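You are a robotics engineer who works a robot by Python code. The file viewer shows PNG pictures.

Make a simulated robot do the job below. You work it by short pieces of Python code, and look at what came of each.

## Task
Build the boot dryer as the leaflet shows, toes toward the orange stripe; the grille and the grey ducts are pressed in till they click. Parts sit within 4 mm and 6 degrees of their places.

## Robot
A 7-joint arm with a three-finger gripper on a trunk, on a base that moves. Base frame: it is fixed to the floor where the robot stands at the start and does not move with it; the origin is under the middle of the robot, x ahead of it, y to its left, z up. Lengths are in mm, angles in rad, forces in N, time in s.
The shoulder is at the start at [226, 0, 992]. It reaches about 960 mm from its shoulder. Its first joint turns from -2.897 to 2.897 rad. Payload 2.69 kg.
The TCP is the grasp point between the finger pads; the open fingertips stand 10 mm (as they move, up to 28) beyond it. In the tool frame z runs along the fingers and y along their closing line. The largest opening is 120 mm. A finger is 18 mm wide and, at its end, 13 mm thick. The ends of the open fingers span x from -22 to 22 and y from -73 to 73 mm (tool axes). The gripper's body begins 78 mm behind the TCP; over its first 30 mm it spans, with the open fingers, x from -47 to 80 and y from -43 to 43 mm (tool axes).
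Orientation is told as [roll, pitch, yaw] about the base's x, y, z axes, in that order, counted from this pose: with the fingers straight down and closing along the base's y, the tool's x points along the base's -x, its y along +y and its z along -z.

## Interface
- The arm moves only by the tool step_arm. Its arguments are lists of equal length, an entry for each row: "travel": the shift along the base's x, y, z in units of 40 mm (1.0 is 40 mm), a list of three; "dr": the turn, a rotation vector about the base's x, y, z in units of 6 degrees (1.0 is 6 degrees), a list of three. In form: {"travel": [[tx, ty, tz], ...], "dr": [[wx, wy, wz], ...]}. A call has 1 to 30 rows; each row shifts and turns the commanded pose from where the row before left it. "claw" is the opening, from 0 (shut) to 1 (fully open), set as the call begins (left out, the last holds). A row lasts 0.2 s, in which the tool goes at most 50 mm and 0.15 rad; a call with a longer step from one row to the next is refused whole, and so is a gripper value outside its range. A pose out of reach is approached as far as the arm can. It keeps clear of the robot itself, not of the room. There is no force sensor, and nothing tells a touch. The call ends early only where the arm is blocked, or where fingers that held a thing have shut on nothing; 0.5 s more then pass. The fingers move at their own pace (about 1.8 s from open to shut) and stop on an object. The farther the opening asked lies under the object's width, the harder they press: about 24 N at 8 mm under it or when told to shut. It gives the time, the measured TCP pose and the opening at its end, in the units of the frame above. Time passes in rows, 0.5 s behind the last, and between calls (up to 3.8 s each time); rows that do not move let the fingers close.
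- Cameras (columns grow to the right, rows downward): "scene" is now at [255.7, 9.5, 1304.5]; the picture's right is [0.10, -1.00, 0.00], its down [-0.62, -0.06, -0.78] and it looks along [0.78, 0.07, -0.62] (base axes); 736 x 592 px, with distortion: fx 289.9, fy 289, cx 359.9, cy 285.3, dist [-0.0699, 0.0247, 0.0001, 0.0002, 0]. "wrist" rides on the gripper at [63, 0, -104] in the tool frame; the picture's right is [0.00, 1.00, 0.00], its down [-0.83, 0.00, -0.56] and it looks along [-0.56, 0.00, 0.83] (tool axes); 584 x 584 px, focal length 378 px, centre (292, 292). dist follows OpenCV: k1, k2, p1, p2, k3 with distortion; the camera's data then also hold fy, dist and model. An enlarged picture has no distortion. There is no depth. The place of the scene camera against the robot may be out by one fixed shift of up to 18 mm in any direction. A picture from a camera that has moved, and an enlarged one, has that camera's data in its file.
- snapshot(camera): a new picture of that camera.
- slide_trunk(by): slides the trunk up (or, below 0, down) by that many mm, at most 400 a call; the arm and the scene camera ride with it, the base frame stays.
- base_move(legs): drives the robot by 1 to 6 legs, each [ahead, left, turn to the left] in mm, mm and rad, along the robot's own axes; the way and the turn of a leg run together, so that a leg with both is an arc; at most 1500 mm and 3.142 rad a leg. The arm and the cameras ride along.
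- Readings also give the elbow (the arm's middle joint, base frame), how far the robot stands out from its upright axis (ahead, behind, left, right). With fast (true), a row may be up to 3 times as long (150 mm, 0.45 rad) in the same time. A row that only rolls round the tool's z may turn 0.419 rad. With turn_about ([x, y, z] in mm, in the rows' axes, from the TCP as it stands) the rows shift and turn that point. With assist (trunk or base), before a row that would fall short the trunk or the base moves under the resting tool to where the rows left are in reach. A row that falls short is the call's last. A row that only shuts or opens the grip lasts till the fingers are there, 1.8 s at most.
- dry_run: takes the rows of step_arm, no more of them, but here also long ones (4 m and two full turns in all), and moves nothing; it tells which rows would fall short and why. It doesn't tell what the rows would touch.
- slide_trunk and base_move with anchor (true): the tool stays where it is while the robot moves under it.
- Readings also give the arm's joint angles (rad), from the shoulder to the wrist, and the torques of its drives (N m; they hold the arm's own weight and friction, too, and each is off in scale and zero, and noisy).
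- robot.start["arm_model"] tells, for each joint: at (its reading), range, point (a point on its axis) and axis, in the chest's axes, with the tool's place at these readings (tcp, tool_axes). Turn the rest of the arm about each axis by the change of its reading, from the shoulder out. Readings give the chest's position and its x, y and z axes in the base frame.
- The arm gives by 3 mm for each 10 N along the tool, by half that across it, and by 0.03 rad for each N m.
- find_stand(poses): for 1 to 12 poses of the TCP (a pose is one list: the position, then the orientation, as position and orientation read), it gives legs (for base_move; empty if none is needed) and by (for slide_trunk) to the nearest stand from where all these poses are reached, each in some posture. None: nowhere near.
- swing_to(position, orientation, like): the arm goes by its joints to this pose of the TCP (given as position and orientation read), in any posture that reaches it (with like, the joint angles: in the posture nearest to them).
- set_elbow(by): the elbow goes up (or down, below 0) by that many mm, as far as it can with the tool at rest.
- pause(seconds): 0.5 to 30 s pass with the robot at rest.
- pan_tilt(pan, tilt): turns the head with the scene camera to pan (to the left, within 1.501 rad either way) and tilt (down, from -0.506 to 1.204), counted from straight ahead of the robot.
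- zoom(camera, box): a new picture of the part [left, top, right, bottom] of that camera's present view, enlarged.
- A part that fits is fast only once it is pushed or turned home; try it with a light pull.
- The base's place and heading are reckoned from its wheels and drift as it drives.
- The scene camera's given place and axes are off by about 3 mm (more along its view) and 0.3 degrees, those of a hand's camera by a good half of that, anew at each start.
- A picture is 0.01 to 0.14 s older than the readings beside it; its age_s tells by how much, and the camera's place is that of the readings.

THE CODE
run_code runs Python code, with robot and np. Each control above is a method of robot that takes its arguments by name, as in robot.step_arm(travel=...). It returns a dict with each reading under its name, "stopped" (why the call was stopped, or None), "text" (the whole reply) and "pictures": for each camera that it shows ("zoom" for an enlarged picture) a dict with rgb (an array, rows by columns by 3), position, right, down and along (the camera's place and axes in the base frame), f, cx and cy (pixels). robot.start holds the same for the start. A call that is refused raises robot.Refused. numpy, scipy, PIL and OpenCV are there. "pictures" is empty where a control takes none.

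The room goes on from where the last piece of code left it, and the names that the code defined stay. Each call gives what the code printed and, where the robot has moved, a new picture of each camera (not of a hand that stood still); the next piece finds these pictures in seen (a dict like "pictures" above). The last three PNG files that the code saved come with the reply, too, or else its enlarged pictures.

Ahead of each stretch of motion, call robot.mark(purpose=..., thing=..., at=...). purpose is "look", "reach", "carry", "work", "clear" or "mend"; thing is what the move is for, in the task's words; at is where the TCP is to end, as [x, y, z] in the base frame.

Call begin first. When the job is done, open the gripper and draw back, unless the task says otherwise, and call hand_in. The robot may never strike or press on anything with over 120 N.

Request:
begin()

```text
The code runs in /workdir/runs/start0.
time_s: 0.0
position: [472.6, -197.6, 1004.0]
orientation: [0.0, 0.0, -0.001]
opening: 120.0
joint angles: [1.817, 1.824, -0.946, 2.161, 2.159, -1.909, 0.529]
joint torques: [0.08, 12.22, 7.96, -4.1, -0.03, 0.11, 0.02]
elbow: [170.9, -337.6, 1101.6]
trunk travel left (down, up): [-569.0, 44.0]
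robot x, y, heading: [2.8, 5.4, 0.0]
stands out: [522.0, 306.0, 306.0, 416.0]
chest position: [125.8, -0.6, 991.9]
chest axes: [[1.0, 0.0, 0.0], [0.0, 1.0, 0.0], [0.0, 0.0, 1.0]]
head pan, tilt: [0.096, 0.67]
at 0 s; pictures: scene, wrist
```

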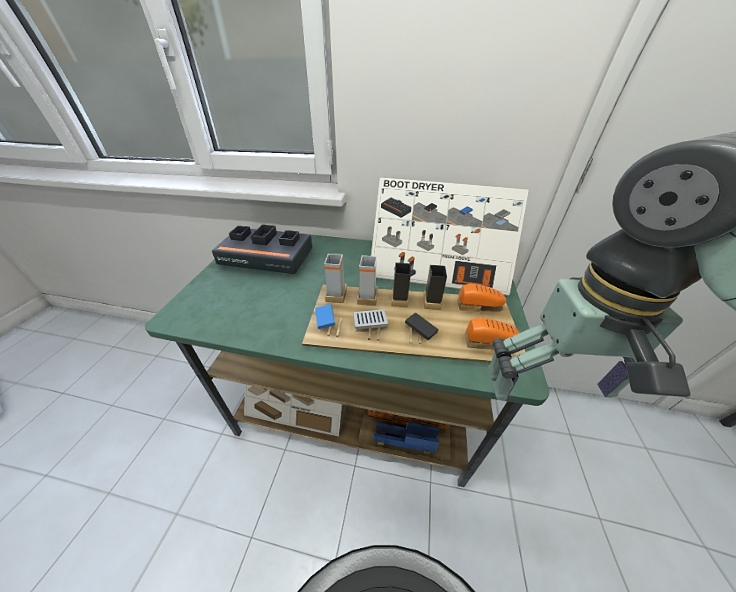

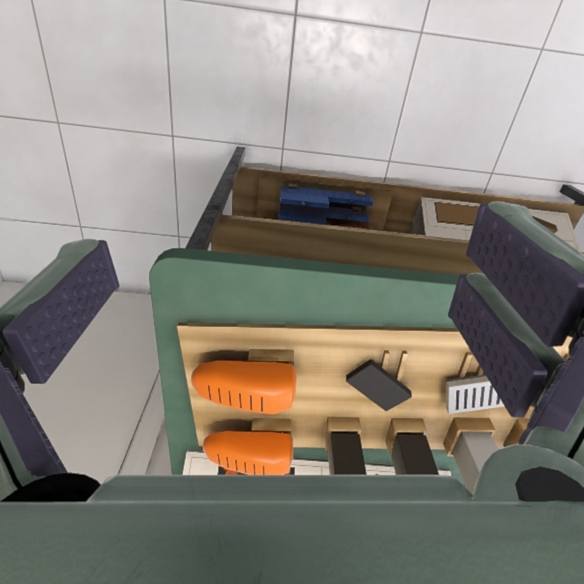

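```python
from PIL import Image
import cv2, json
def save(p,name):
    Image.fromarray(np.asarray(p['rgb'] if isinstance(p,dict) else p).astype(np.uint8)).save(name)
print({k:(v if k not in('pictures',) else None) for k,v in robot.start.items()})
z=robot.zoom(camera='scene',box=[368,170,538,300]); print(z['text']); save(z['pictures']['zoom'],'a.png')
z2=robot.zoom(camera='scene',box=[200,200,325,300]); save(z2['pictures']['zoom'],'b.png')
z3=robot.zoom(camera='scene',box=[295,235,535,375]); save(z3['pictures']['zoom'],'c.png')
print({k:v for k,v in z['pictures']['zoom'].items() if k!='rgb'}, z['pictures']['zoom']['rgb'].shape)
```

```text
{'stopped': None, 'text': 'time_s: 0.0\nposition: [472.6, -197.6, 1004.0]\norientation: [0.0, 0.0, -0.001]\nopening: 120.0\njoint angles: [1.817, 1.824, -0.946, 2.161, 2.159, -1.909, 0.529]\njoint torques: [0.08, 12.22, 7.96, -4.1, -0.03, 0.11, 0.02]\nelbow: [170.9, -337.6, 1101.6]\ntrunk travel left (down, up): [-569.0, 44.0]\nrobot x, y, heading: [2.8, 5.4, 0.0]\nstands out: [522.0, 306.0, 306.0, 416.0]\nchest position: [125.8, -0.6, 991.9]\nchest axes: [[1.0, 0.0, 0.0], [0.0, 1.0, 0.0], [0.0, 0.0, 1.0]]\nhead pan, tilt: [0.096, 0.67]', 'time_s': 0.0, 'position': [472.6, -197.6, 1004.0], 'orientation': [0.0, 0.0, -0.001], 'opening': 120.0, 'joint angles': [1.817, 1.824, -0.946, 2.161, 2.159, -1.909, 0.529], 'joint torques': [0.08, 12.22, 7.96, -4.1, -0.03, 0.11, 0.02], 'elbow': [170.9, -337.6, 1101.6], 'trunk travel left (down, up)': [-569.0, 44.0], 'robot x, y, heading': [2.8, 5.4, 0.0], 'stands out': [522.0, 306.0, 306.0, 416.0], 'chest position': [125.8, -0.6, 991.9], 'chest axes': [[1.0, 0.0, 0.0], [0.0, 1.0, 0.0], [0.0, 0.0, 1.0]], 'head pan, tilt': [0.096, 0.67], 'pictures': None, 'arm_model': {'at': [1.81706, 1.82387, -0.94579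, 2.16107, 2.15845, -1.90852, 0.52901], 'range': [[-2.86234, 2.86234], [-1.15192, 2.16421], [-2.56563, 2.56563], [0.03491, 2.56563], [-2.86234, 2.86234], [-2.00713, 2.00713], [-3.00197, 3.00197]], 'point': [[100.0, 0.0, 100.0], [100.0, 0.0, 0.0], [74.5, -101.4, 27.0], [44.0, -340.0, 110.1], [147.1, -313.7, 166.8], [346.5, -197.1, 247.9], [346.5, -197.1, 177.9]], 'axis': [[0.0, 0.0, -1.0], [-0.9698, 0.2438, 0.0], [-0.2361, -0.9389, 0.2504], [-0.518, 0.3396, 0.7851], [0.8144, 0.4764, 0.3313], [0.5048, -0.8632, 0.0003], [0.0, -0.0003, -1.0]], 'slides': [False, False, False, False, False, False, False], 'tcp': [346.5, -197.2, 12.5], 'tool_axes': [[-1.0, -0.0001, 0.0], [-0.0001, 1.0, -0.0003], [0.0, -0.0003, -1.0]]}}
4.19 times; it has an f, cx and cy of its own
{'position': array([ 255.7,    9.5, 1304.5]), 'right': array([ 0.0951, -0.9955,  0.    ]), 'down': array([-0.6181, -0.059 , -0.7839]), 'along': array([ 0.7803,  0.0745, -0.6209]), 'f': 1214.1, 'cx': -34.2, 'cy': 512.8, 'age_s': 0.028} (589, 736, 3)
at 0 s; pictures: a.png, b.png, c.png
```

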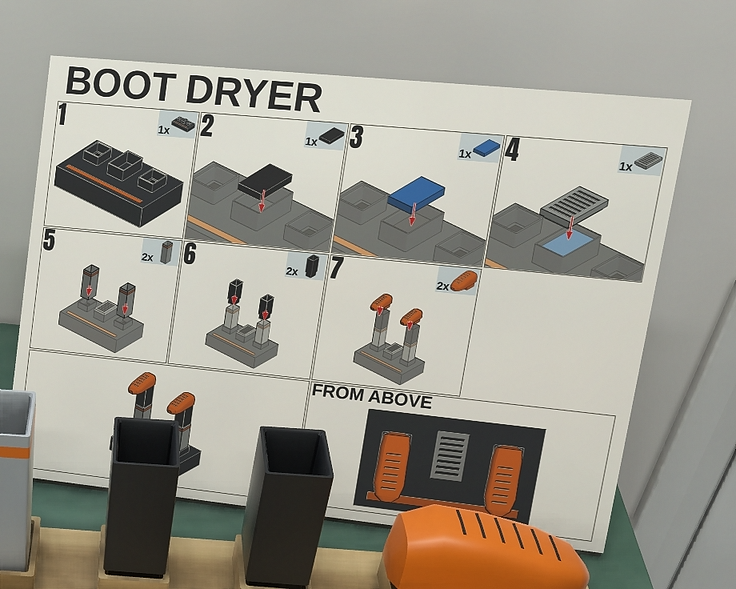

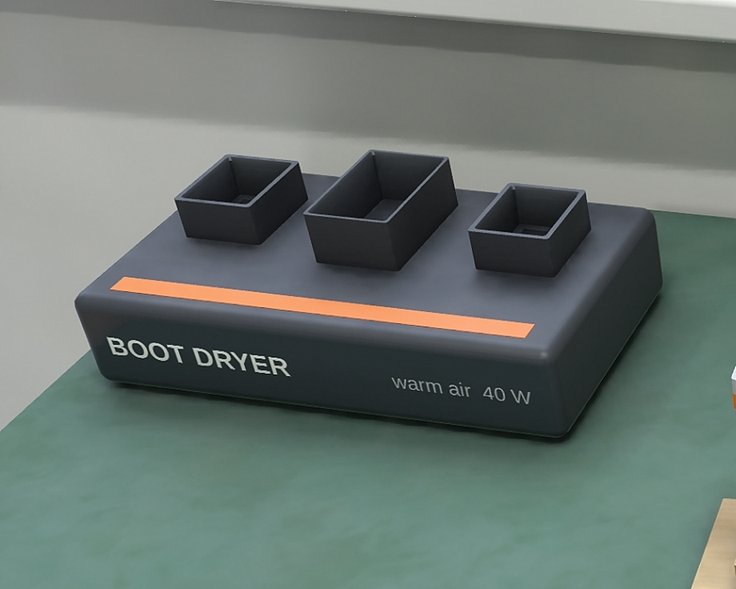

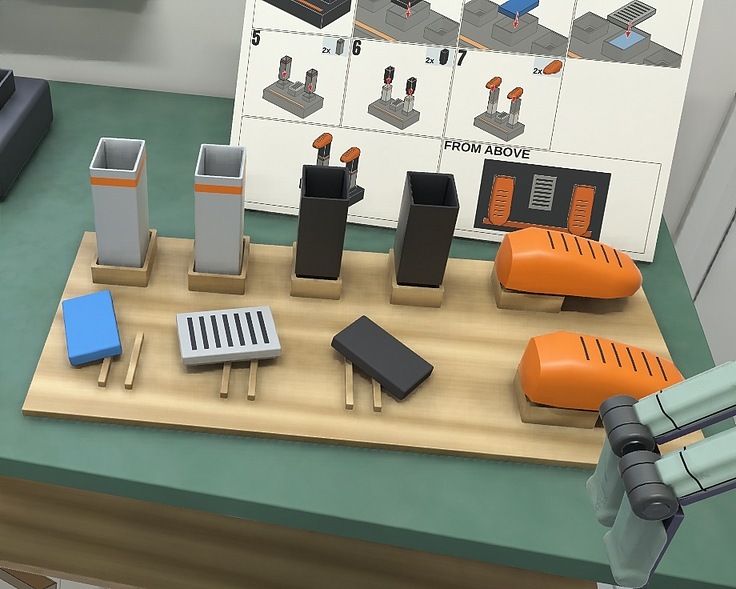

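```python
Z={}
def zoom(cam,box,name=None):
    z=robot.zoom(camera=cam,box=[int(round(b)) for b in box]); p=z['pictures']['zoom']
    if name: save(p,name)
    return p
zoom('scene',[376,185,451,245],'a.png');zoom('scene',[445,190,525,254],'b.png');zoom('scene',[376,215,460,283],'c.png')
```

```text
at 0 s; pictures: a.png, b.png, c.png
```

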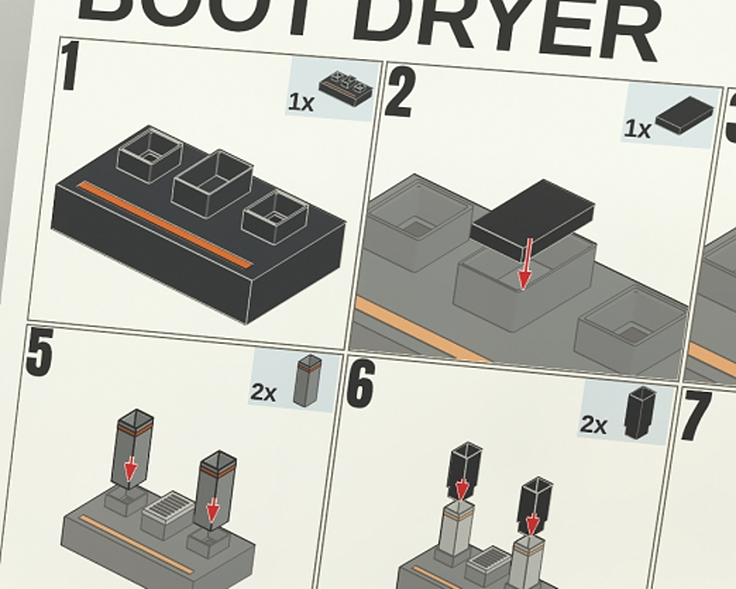

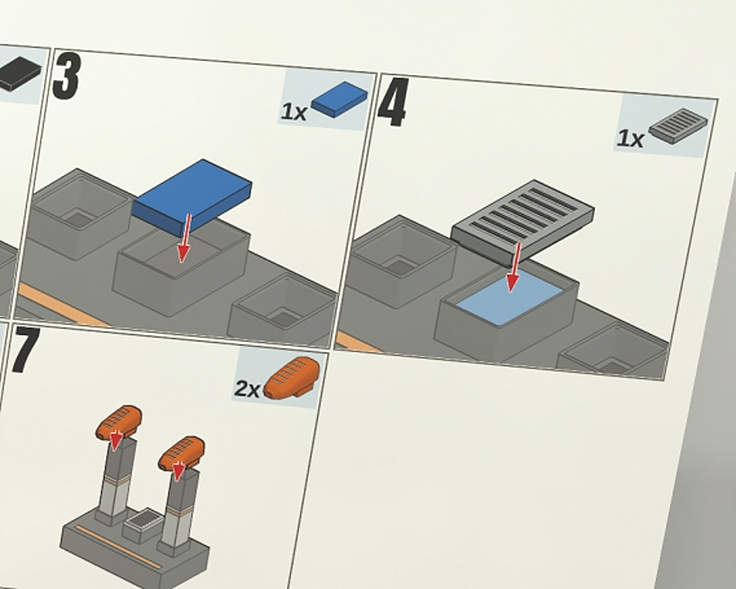

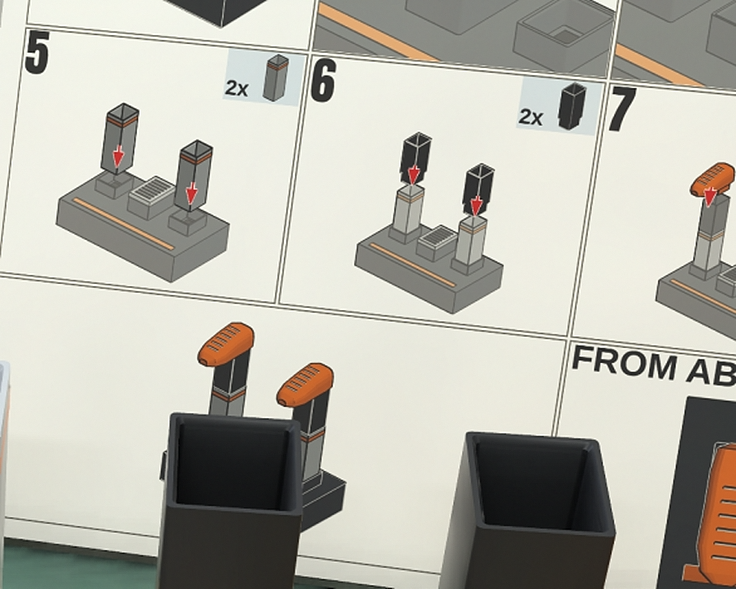

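```python
zoom('scene',[435,225,515,289],'a.png');zoom('scene',[305,245,420,350],'b.png');zoom('scene',[400,255,525,360],'c.png')
```

```text
at 0 s; pictures: a.png, b.png, c.png
```

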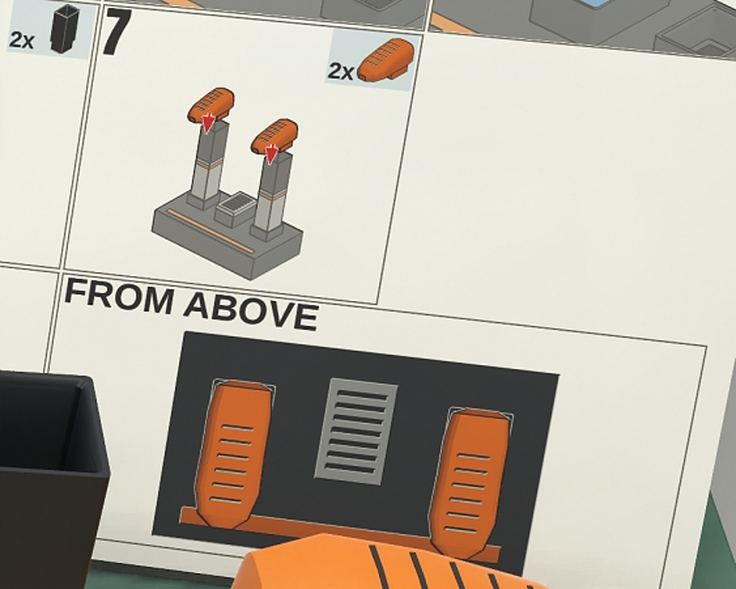

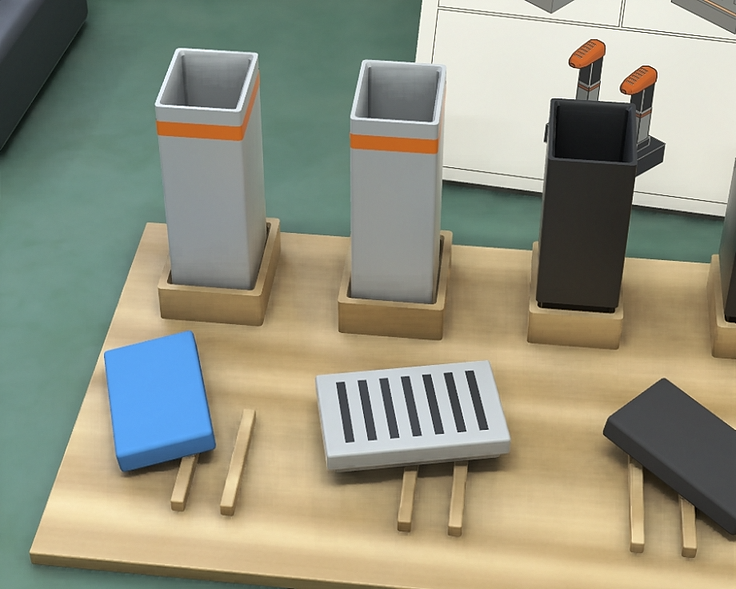

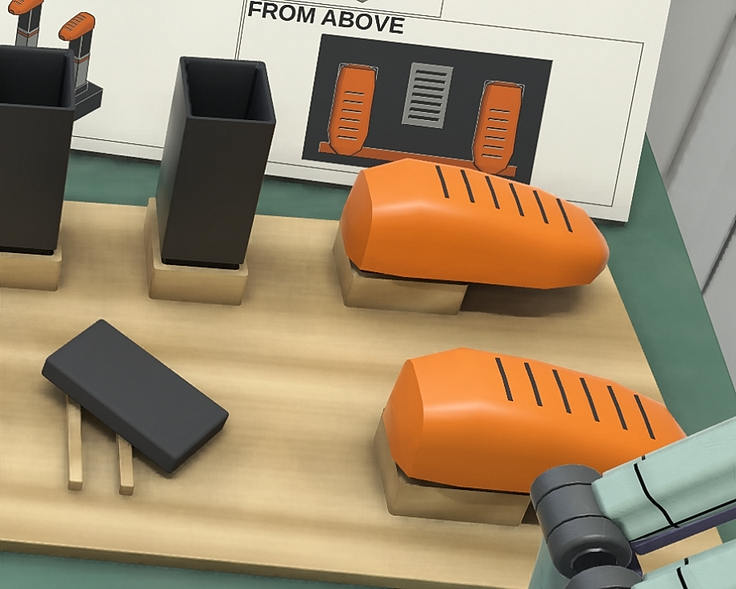

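```python
def ray(p,u,v):
    x=(u-p['cx'])/p['f']; y=(v-p['cy'])/p.get('fy',p['f'])
    if 'dist' in p and p['dist'] is not None:
        K=np.array([[p['f'],0,p['cx']],[0,p.get('fy',p['f']),p['cy']],[0,0,1]])
        x,y=cv2.undistortPoints(np.array([[[u,v]]],float),K,np.array(p['dist'],float))[0,0]
    d=np.array(p['right'])*x+np.array(p['down'])*y+np.array(p['along'])
    return np.array(p['position'],float),d/np.linalg.norm(d)
def atz(p,u,v,z):
    o,d=ray(p,u,v); return o+d*(z-o[2])/d[2]
def tri(*obs):
    A=np.zeros((3,3));b=np.zeros(3);R=[ray(*o) for o in obs]
    for o,d in R:
        M=np.eye(3)-np.outer(d,d);A+=M;b+=M@o
    X=np.linalg.solve(A,b)
    return X,[float(np.linalg.norm(np.cross(X-o,d))) for o,d in R]
def proj(p,X):
    X=np.atleast_2d(np.array(X,float))-np.array(p['position'])
    c=np.stack([X@np.array(p['right']),X@np.array(p['down']),X@np.array(p['along'])],1)
    x=c[:,0]/c[:,2];y=c[:,1]/c[:,2]
    if 'dist' in p and p['dist'] is not None:
        k1,k2,p1,p2,k3=p['dist'];r2=x*x+y*y;k=1+k1*r2+k2*r2*r2+k3*r2**3
        x,y=x*k+2*p1*x*y+p2*(r2+2*x*x),y*k+p1*(r2+2*y*y)+2*p2*x*y
    return np.stack([p['f']*x+p['cx'],p.get('fy',p['f'])*y+p['cy']],1)
np.set_printoptions(precision=1,suppress=True,linewidth=150)
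S0=robot.start['pictures']
W1=zoom('wrist',[320,320,530,480],'a.png'); W2=zoom('wrist',[150,300,350,490],'b.png')
SA=zoom('scene',[305,290,445,350],'c.png')
print(W1['rgb'].shape,SA['rgb'].shape)
```

```text
(584, 584, 3) (589, 736, 3)
at 0 s; pictures: a.png, b.png, c.png
```

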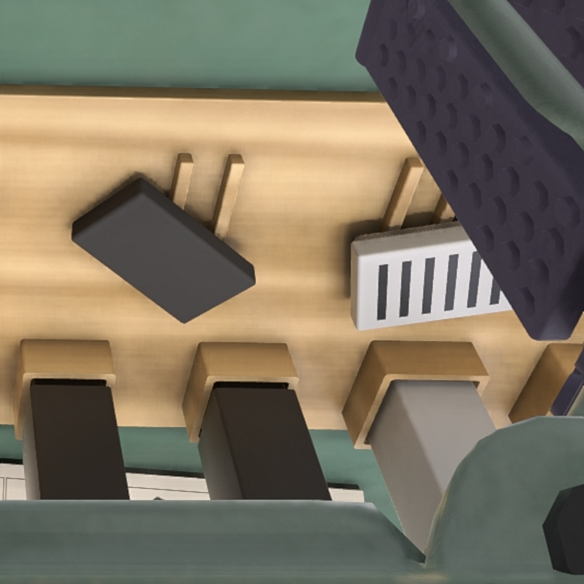

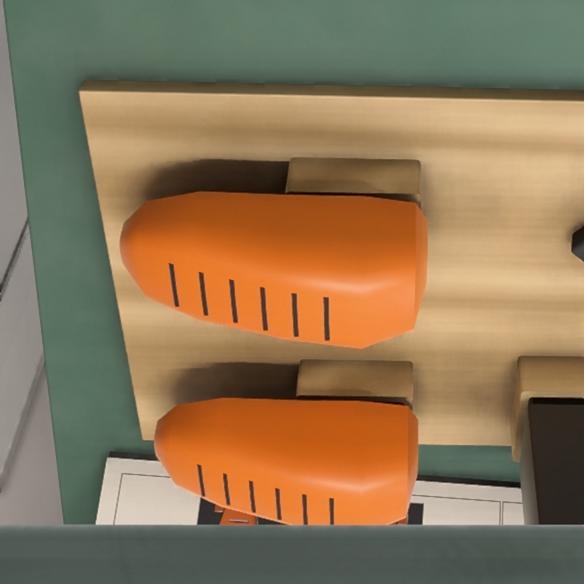

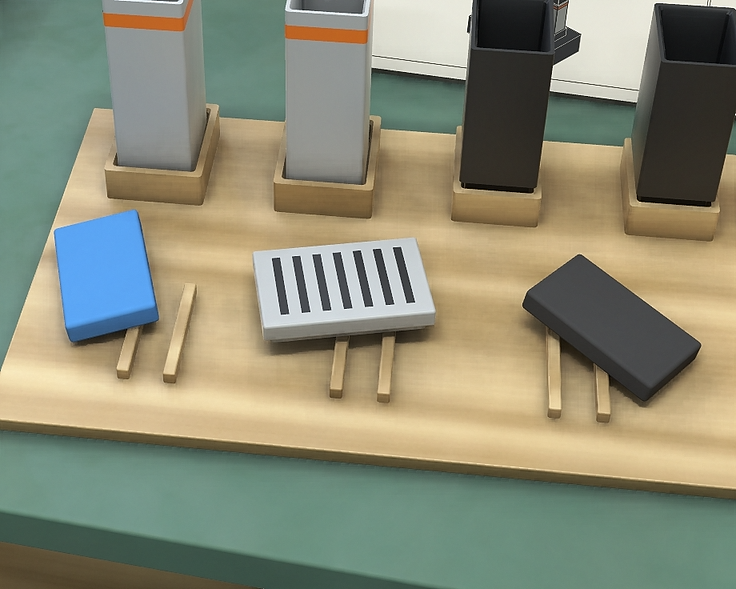

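```python
prs={'bk far':((184,323),(580,254)),'bk left':((255,280),(526,294)),'bk right':((72,237),(701,344)),'bk near':((143,187),(648,389)),
'railR':((185,160),(603,415)),'railL':((236,161),(555,411)),'gr far right':((358,331),(415,238)),'gr near right':((357,256),(435,311)),
'holder4 bottom right':((22,340),(713,240)),'holder4 bl':((108,341),(628,234)),'holder3 br':((200,343),(537,226)),'holder3 bl':((286,344),(452,220)),'holder2 br':((372,341),(371,217)),'holder2 bl':((469,342),(275,211))}
for k,(a,b) in prs.items():
    print(k,*tri((W1,*a),(SA,*b)))
print(W1['position'],W1['along'])
```

```text
bk far [791.8 -79.7 801.1] [0.18790859896647627, 0.1879085989663606]
bk left [762.6 -53.3 801.3] [0.13953601540370317, 0.13953601540367724]
bk right [ 745.6 -132.6  793.4] [0.20012253564609628, 0.20012253564607865]
bk near [ 715.5 -106.   794.1] [0.2513412202764829, 0.25134122027655204]
railR [709.1 -87.4 783.5] [0.6241689782739287, 0.6241689782741336]
railL [709.  -66.3 783.9] [0.6735934503401952, 0.6735934503401979]
gr far right [796.3  -0.8 800.9] [0.26556883031503226, 0.26556883031502193]
gr near right [750.  -11.4 798.9] [0.1648338812457663, 0.16483388124575146]
holder4 bottom right [ 824.6 -149.   785.3] [0.4686521782101934, 0.4686521782101283]
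holder4 bl [ 826.9 -107.5  783.8] [0.3406872680503506, 0.3406872680500207]
holder3 br [830.7 -62.4 781.8] [0.3460133714389305, 0.3460133714391211]
holder3 bl [833.9 -19.6 779.5] [0.17319475046147342, 0.17319475046135618]
holder2 br [832.2  21.9 779.2] [0.42756911899001526, 0.4275691189900171]
holder2 bl [836.5  71.8 775.7] [0.018566137237531984, 0.018566137237405755]
[ 408.8 -197.9 1108.4] [ 0.6  0.  -0.8]
at 0 s; pictures: none, as the robot has not moved
```

```python
sc=S0['scene']
print({k:v for k,v in sc.items() if k!='rgb'})
for n,(u,v),z in [('tab FL',(146,328),768),('tab FR',(548,398),768),('tab BL',(232,229),768),('tray FL',(303,343),778),('tray BL',(321,287),778),('leaf BL',(372,277),768),('leaf BR',(510,294),768)]:
    print(n,atz(sc,u,v,z))
B0=z2['pictures']['zoom']
for n,(u,v),z in [('base FL bottom',(103,380),770),('base FR bottom',(566,436),770),('base BR bottom',(662,287),770),('stripeL',(117,284),820),('stripeR',(531,331),820)]:
    print(n,atz(B0,u,v,z))
for n,(u,v),z in [('leg FL',(240,436),0),('leg FR',(461,486),0)]:
    print(n,atz(sc,u,v,z))
G0=zoom('scene',[470,300,600,410],'a.png')
G1=zoom('scene',[540,260,720,410],'b.png')
```

```text
{'position': array([ 255.7,    9.5, 1304.5]), 'right': array([ 0.1, -1. ,  0. ]), 'down': array([-0.6, -0.1, -0.8]), 'along': array([ 0.8,  0.1, -0.6]), 'f': 289.9, 'cx': 359.9, 'cy': 285.3, 'fy': 289.0, 'dist': array([-0.1,  0. ,  0. ,  0. ,  0. ]), 'model': 'radial', 'age_s': 0.028}
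tab FL [699.9 607.5 768. ]
tab FR [ 596.3 -343.9  768. ]
tab BL [1246.3  622.7  768. ]
tray FL [686.9 184.8 778. ]
tray BL [898.7 184.5 778. ]
leaf BL [974.8  40.6 768. ]
leaf BR [ 930.8 -366.3  768. ]
base FL bottom [994.  559.8 770. ]
base FR bottom [965.9 280.6 770. ]
base BR bottom [1125.5  263.5  770. ]
stripeL [1018.1  547.5  820. ]
stripeR [992.2 300.2 820. ]
leg FL [767.5 593.7   0. ]
leg FR [ 663.1 -351.     0. ]
at 0 s; pictures: a.png, b.png
```

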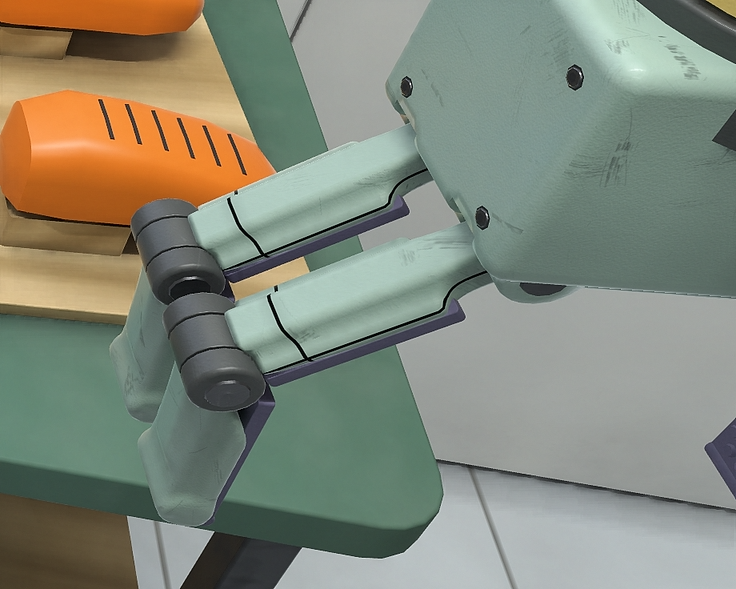

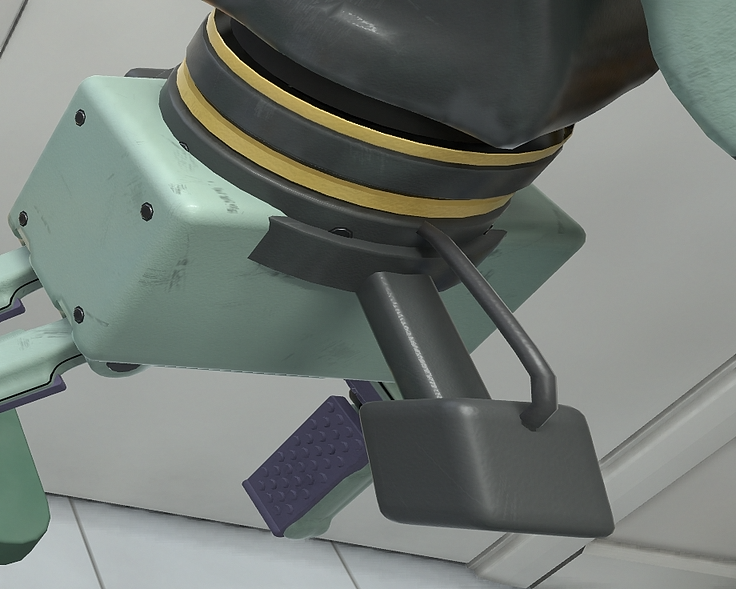

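```python
np.set_printoptions(precision=3,suppress=True,linewidth=150)
from scipy.spatial.transform import Rotation as Rot
from scipy.optimize import least_squares
poses=[[753,-93,815,0,0,0.84],[780,150,815,0,0,0.4],[770,30,815,0,0,-1.4],[880,135,890,0,0,-0.108],[855,-130,980,0,0,-0.108],[735,-225,830,0,0,1.46],[850,-235,830,0,0,1.46],[850,-235,950,0,0,1.46],[1075,510,1090,0,0,-0.108],[1055,330,1090,0,0,-0.108],[1075,510,900,0,0,-0.108],[1070,420,870,0,0,-0.108]]
print(robot.find_stand(poses=poses)['text'])
AM=robot.start['arm_model']
R0=np.diag([-1.,1,-1])
def Rtool(rpy): return Rot.from_euler('xyz',rpy).as_matrix()@R0
def fk(q):
    R=np.eye(3);t=np.zeros(3);pts=[]
    for i in range(7):
        p=np.array(AM['point'][i]);a=np.array(AM['axis'][i]);a=a/np.linalg.norm(a)
        pts.append(R@p+t)
        Ri=Rot.from_rotvec(a*(q[i]-AM['at'][i])).as_matrix()
        t=R@(p-Ri@p)+t;R=R@Ri
    return R@np.array(AM['tcp'])+t,R@np.array(AM['tool_axes']).T,pts
lo,hi=np.array(AM['range']).T
def ik(p,R,q0):
    def f(q):
        P,RR,_=fk(q);return np.r_[P-p,300*Rot.from_matrix(RR@R.T).as_rotvec(),0.5*(q-q0)]
    r=least_squares(f,np.clip(q0,lo+0.051,hi-0.051),bounds=(lo+0.05,hi-0.05));return r.x,np.linalg.norm(r.fun[:6])
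for st in [(280,220,0,992),(290,230,0,1030),(290,260,-0.108,1030),(290,180,0.1,1030)]:
    print(st)
    Rz=Rot.from_euler('z',st[2]).as_matrix();c=np.array([st[0],st[1],st[3]])+Rz@np.array([125.8,0,0])
    for P in poses:
        q,e=ik(Rz.T@(np.array(P[:3])-c),Rz.T@Rtool(P[3:]),np.array(AM['at']))
        print('  ',P[:3],q,round(e,1),(Rz@fk(q)[2][3]+c).round())
```

```text
legs: [[300.0, 300.0, 0.0]]
by: 0.0
(280, 220, 0, 992)
   [753, -93, 815] [ 1.97   1.547 -1.393  2.155  1.65  -1.732 -0.651] 0.0 [ 398. -125.  990.]
   [780, 150, 815] [ 1.512  1.624 -1.374  2.515  1.762 -1.642  0.616] 0.0 [ 561. -136. 1018.]
   [770, 30, 815] [ 1.836  1.723 -1.439  2.388  1.77  -1.549  1.96 ] 0.0 [ 446. -132. 1051.]
   [880, 135, 890] [ 1.341  1.803 -1.312  2.145  1.906 -1.655  0.956] 0.0 [ 618. -111. 1084.]
   [855, -130, 980] [ 1.638  1.813 -1.213  1.642  1.852 -1.898  0.202] 0.0 [ 516. -128. 1090.]
   [735, -225, 830] [ 1.983  1.582 -1.393  1.789  1.621 -1.742 -1.649] 0.0 [ 393. -124. 1002.]
   [850, -235, 830] [ 1.672  1.62  -1.436  1.499  1.61  -1.709 -1.627] 0.0 [ 504. -141. 1014.]
   [850, -235, 950] [ 1.616  1.75  -1.272  1.37   1.694 -1.896 -1.659] 0.0 [ 524. -134. 1066.]
   [1075, 510, 1090] [-0.224  2.114 -1.795  0.448  2.013 -1.957  0.807] 2.9 [ 803.  323. 1171.]
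   [1055, 330, 1090] [ 0.438  2.091 -1.377  1.094  1.975 -1.957  0.896] 0.0 [ 800.  120. 1177.]
   [1075, 510, 900] [ 0.078  1.773 -1.478  1.075  1.707 -1.747  1.126] 0.0 [ 859.  227. 1068.]
   [1070, 420, 870] [ 0.337  1.736 -1.477  1.335  1.71  -1.699  1.122] 0.0 [ 852.  136. 1054.]
(290, 230, 0, 1030)
   [753, -93, 815] [ 2.015  1.54  -1.497  2.162  1.586 -1.65  -0.695] 0.0 [ 393. -110. 1021.]
   [780, 150, 815] [ 1.534  1.408 -1.441  2.516  1.599 -1.784  0.576] 9.5 [ 564. -125.  976.]
   [770, 30, 815] [ 1.871  1.582 -1.508  2.408  1.625 -1.605  1.939] 0.0 [ 443. -124. 1036.]
   [880, 135, 890] [ 1.378  1.723 -1.368  2.204  1.813 -1.641  0.958] 0.0 [ 618. -112. 1092.]
   [855, -130, 980] [ 1.683  1.757 -1.256  1.7    1.805 -1.852  0.188] 0.0 [ 510. -123. 1108.]
   [735, -225, 830] [ 2.013  1.564 -1.476  1.787  1.585 -1.665 -1.686] 0.0 [ 393. -110. 1031.]
   [850, -235, 830] [ 1.7    1.584 -1.495  1.506  1.579 -1.647 -1.653] 0.0 [ 504. -131. 1038.]
   [850, -235, 950] [ 1.658  1.705 -1.319  1.414  1.668 -1.838 -1.674] 0.0 [ 519. -127. 1087.]
   [1075, 510, 1090] [-0.028  1.995 -1.435  0.792  1.795 -1.957  1.001] 0.0 [ 841.  274. 1182.]
   [1055, 330, 1090] [ 0.53   2.032 -1.352  1.263  1.967 -1.897  0.959] 0.0 [ 808.   98. 1197.]
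   [1075, 510, 900] [ 0.143  1.719 -1.492  1.2    1.681 -1.697  1.178] 0.0 [ 873.  214. 1086.]
   [1070, 420, 870] [ 0.388  1.676 -1.496  1.427  1.664 -1.659  1.155] 0.0 [ 860.  127. 1070.]
(290, 260, -0.108, 1030)
   [753, -93, 815] [ 1.904  1.543 -1.499  2.144  1.587 -1.646 -0.709] 0.0 [ 392. -105. 1023.]
   [780, 150, 815] [ 1.45   1.451 -1.456  2.516  1.608 -1.739  0.555] 7.2 [ 554. -122.  991.]
   [770, 30, 815] [ 1.767  1.584 -1.509  2.394  1.625 -1.603  1.92 ] 0.0 [ 440. -118. 1037.]
   [880, 135, 890] [ 1.281  1.728 -1.373  2.195  1.814 -1.636  0.938] 0.0 [ 613. -107. 1093.]
   [855, -130, 980] [ 1.574  1.767 -1.268  1.681  1.807 -1.843  0.17 ] 0.0 [ 509. -117. 1110.]
   [735, -225, 830] [ 1.897  1.568 -1.479  1.765  1.586 -1.662 -1.699] 0.0 [ 395. -106. 1032.]
   [850, -235, 830] [ 1.584  1.587 -1.497  1.482  1.58  -1.645 -1.669] 0.0 [ 506. -126. 1038.]
   [850, -235, 950] [ 1.542  1.712 -1.329  1.389  1.669 -1.832 -1.691] 0.0 [ 520. -121. 1089.]
   [1075, 510, 1090] [-0.121  1.994 -1.431  0.803  1.796 -1.957  0.998] 0.0 [ 840.  275. 1182.]
   [1055, 330, 1090] [ 0.432  2.035 -1.356  1.262  1.969 -1.894  0.946] 0.0 [ 805.  101. 1198.]
   [1075, 510, 900] [ 0.048  1.72  -1.493  1.207  1.684 -1.696  1.172] 0.0 [ 871.  215. 1086.]
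   [1070, 420, 870] [ 0.291  1.677 -1.498  1.429  1.666 -1.658  1.146] 0.0 [ 858.  129. 1071.]
(290, 180, 0.1, 1030)
   [753, -93, 815] [ 2.104  1.534 -1.493  2.231  1.589 -1.655 -0.614] 0.0 [ 395. -139. 1019.]
   [780, 150, 815] [ 1.524  1.331 -1.412  2.516  1.584 -1.866  0.678] 13.9 [ 600. -140.  950.]
   [770, 30, 815] [ 1.922  1.586 -1.506  2.455  1.631 -1.6    2.034] 0.0 [ 459. -155. 1038.]
   [880, 135, 890] [ 1.416  1.73  -1.368  2.22   1.82  -1.634  1.036] 0.0 [ 637. -132. 1094.]
   [855, -130, 980] [ 1.775  1.749 -1.235  1.77   1.821 -1.857  0.269] 0.0 [ 511. -151. 1105.]
   [735, -225, 830] [ 2.131  1.555 -1.468  1.878  1.587 -1.673 -1.613] 0.0 [ 386. -136. 1028.]
   [850, -235, 830] [ 1.816  1.579 -1.489  1.6    1.581 -1.652 -1.575] 0.0 [ 497. -159. 1036.]
   [850, -235, 950] [ 1.771  1.688 -1.293  1.51   1.675 -1.853 -1.59 ] 0.0 [ 513. -156. 1082.]
   [1075, 510, 1090] [-0.038  2.001 -1.485  0.66   1.782 -1.957  0.967] 0.0 [ 833.  282. 1183.]
   [1055, 330, 1090] [ 0.561  2.027 -1.358  1.23   1.952 -1.903  0.991] 0.0 [ 816.   91. 1195.]
   [1075, 510, 900] [ 0.164  1.716 -1.494  1.119  1.669 -1.702  1.175] 0.0 [ 872.  215. 1085.]
   [1070, 420, 870] [ 0.419  1.674 -1.498  1.376  1.658 -1.662  1.173] 0.0 [ 866.  124. 1070.]
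at 0 s; pictures: scene, wrist
```

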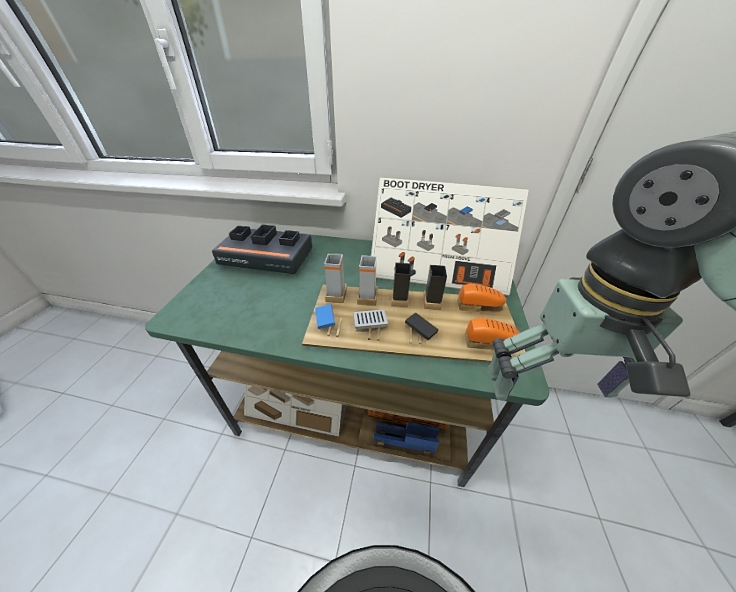

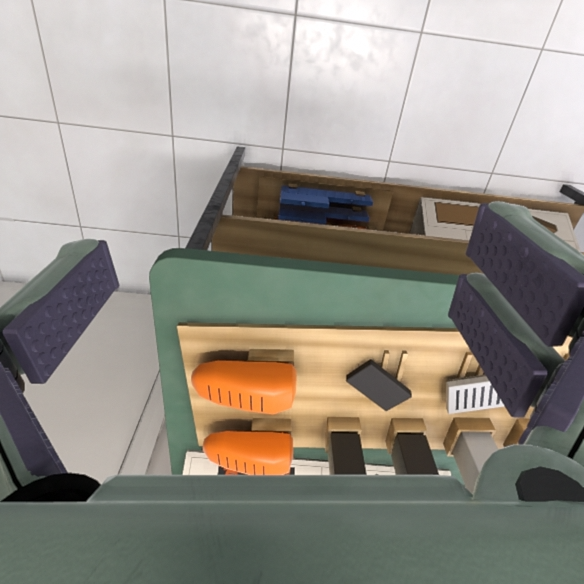

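```python
P0={}
P0['dryer']=B0; P0['SA']=SA; P0['W1']=W1; P0['W2']=W2
P0['sock']=zoom('scene',[222,205,307,273])
P0['ducts']=zoom('scene',[315,240,455,352])
P0['toes']=zoom('scene',[440,270,535,355])
robot.mark(purpose='reach',thing='black pad',at=[745,40,1004])
r=robot.base_move(legs=[[276,300,-0.108]])
print(r['text'])
```

```text
time_s: 3.0
position: [741.1, 40.1, 1005.0]
orientation: [-0.002, -0.001, -0.106]
opening: 120.0
joint angles: [1.817, 1.824, -0.946, 2.161, 2.159, -1.909, 0.529]
joint torques: [0.59, 11.54, 7.26, -4.5, 0.04, 0.17, -0.04]
elbow: [426.1, -68.2, 1100.2]
trunk travel left (down, up): [-569.0, 44.0]
robot x, y, heading: [294.5, 285.0, -0.105]
stands out: [522.0, 306.0, 306.0, 416.0]
chest position: [416.3, 272.4, 992.2]
chest axes: [[0.9945, -0.1048, 0.0003], [0.1048, 0.9945, 0.0003], [-0.0003, -0.0003, 1.0]]
head pan, tilt: [0.096, 0.67]
at 3 s; pictures: scene, wrist, 018_zoom.png, 019_zoom.png, 020_zoom.png
```

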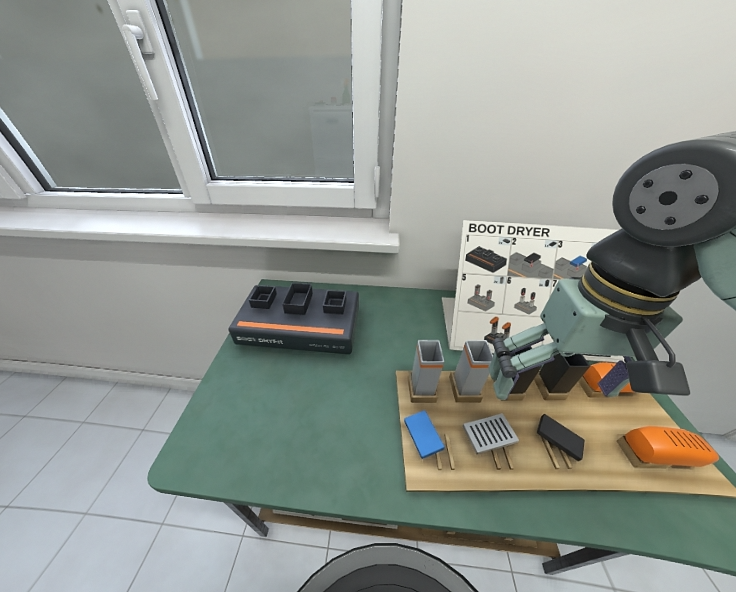

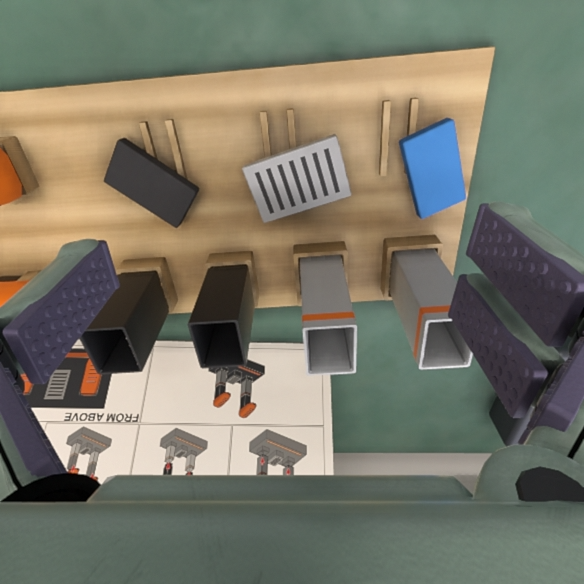

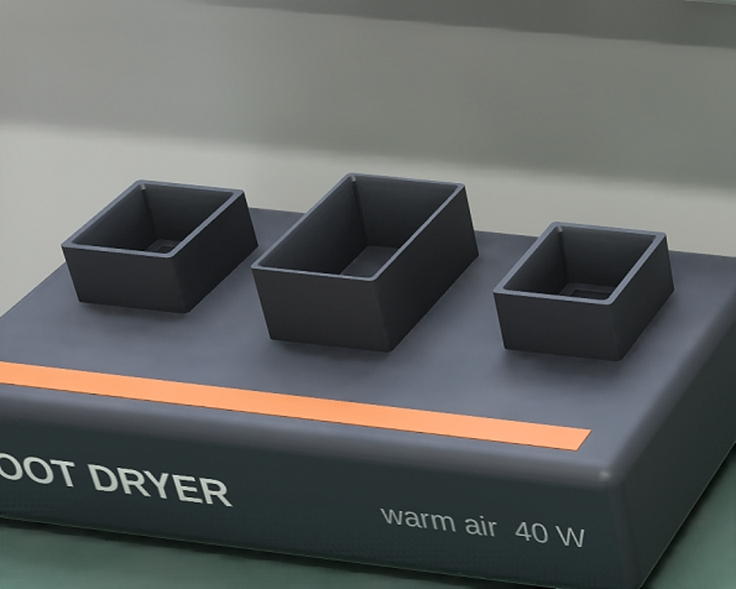

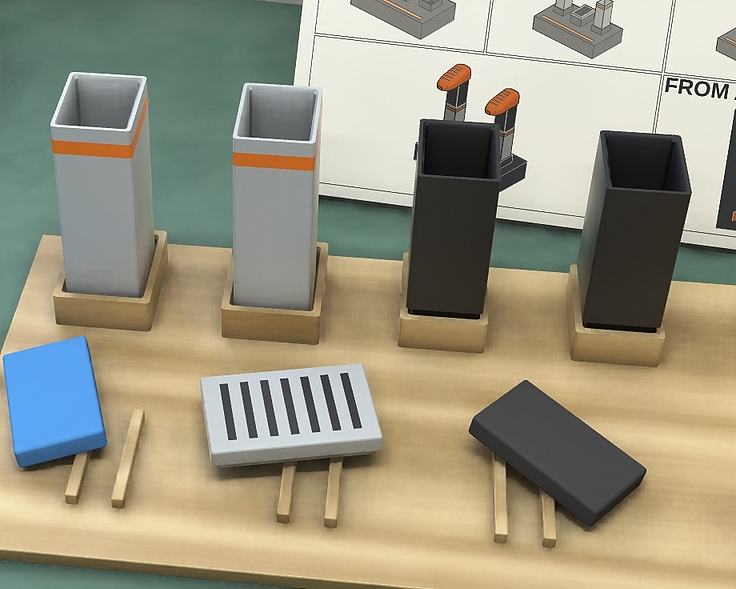

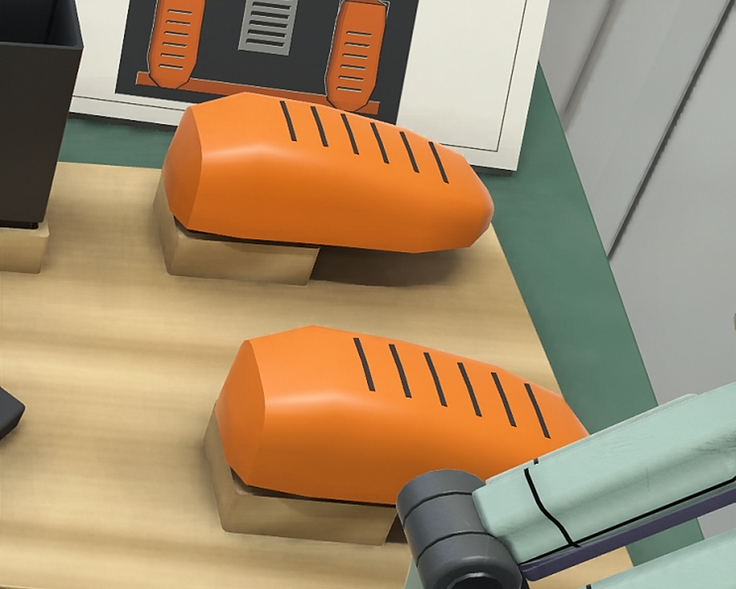

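```python
P1={'scene':seen['scene'],'wrist':seen['wrist']}; R1=r
P1['w_bk']=zoom('wrist',[85,105,215,235],'a.png')
P1['w_gr']=zoom('wrist',[232,100,362,230],'b.png')
P1['w_bl']=zoom('wrist',[360,90,500,230],'c.png')
```

```text
at 3 s; pictures: a.png, b.png, c.png
```

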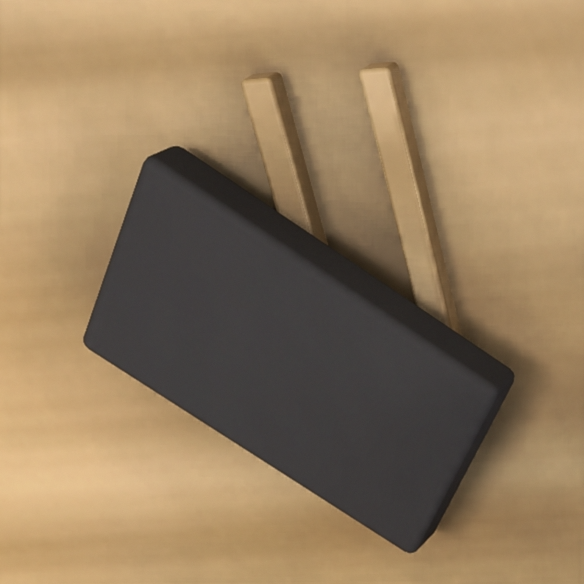

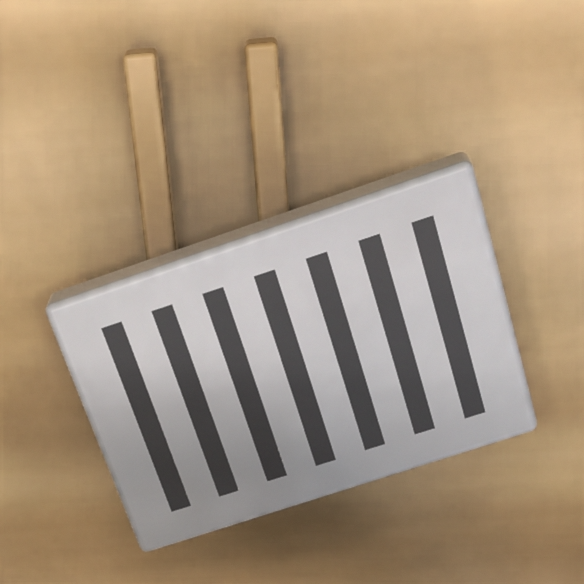

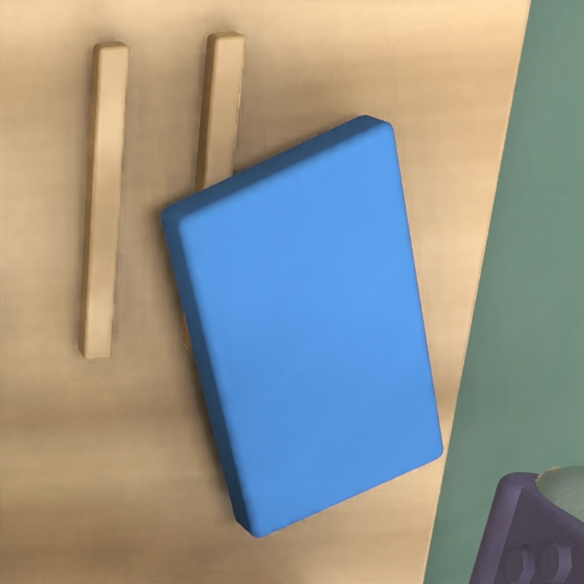

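```python
P1['s_bk']=zoom('scene',[515,405,605,477],'a.png')
P1['s_gr']=zoom('scene',[395,395,525,499],'b.png')
P1['s_du']=zoom('scene',[395,320,510,412],'c.png')
```

```text
at 3 s; pictures: a.png, b.png, c.png
```

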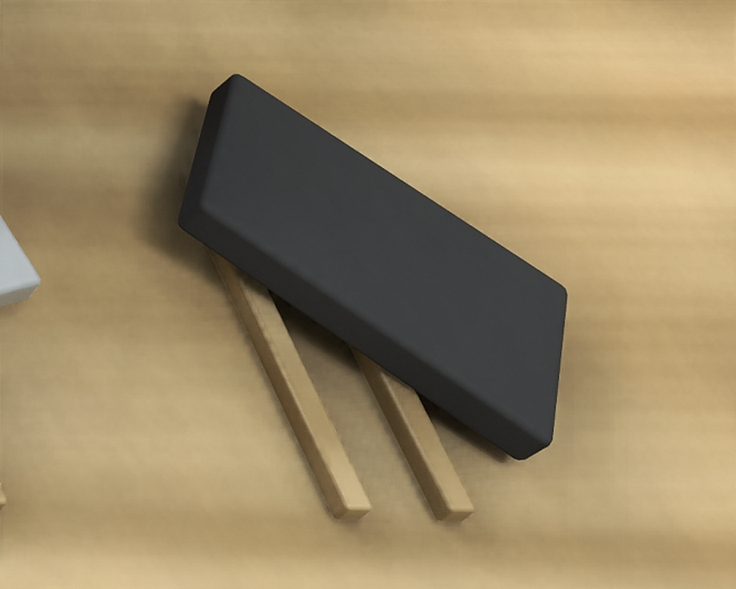

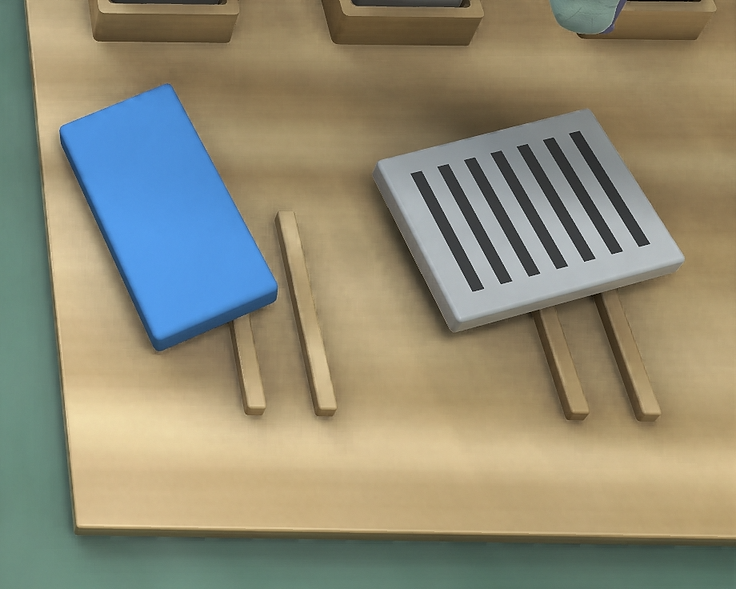

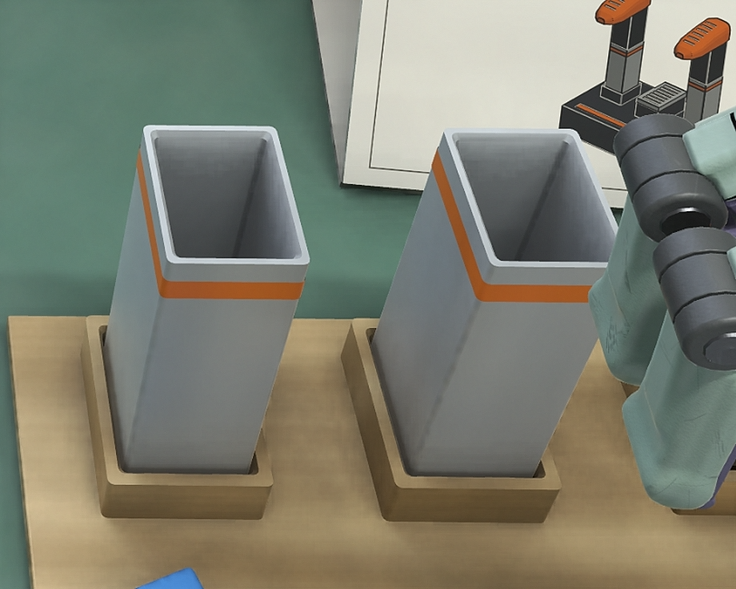

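```python
P1['w_du']=zoom('wrist',[285,210,480,405],'a.png')
P1['w_bd']=zoom('wrist',[75,215,270,410],'b.png')
P1['s_dr']=zoom('scene',[240,260,360,356],'c.png')
P1['s_dr2']=zoom('scene',[220,255,370,375])
P1['s_toe']=zoom('scene',[605,395,730,495])
```

```text
at 3 s; pictures: a.png, b.png, c.png
```

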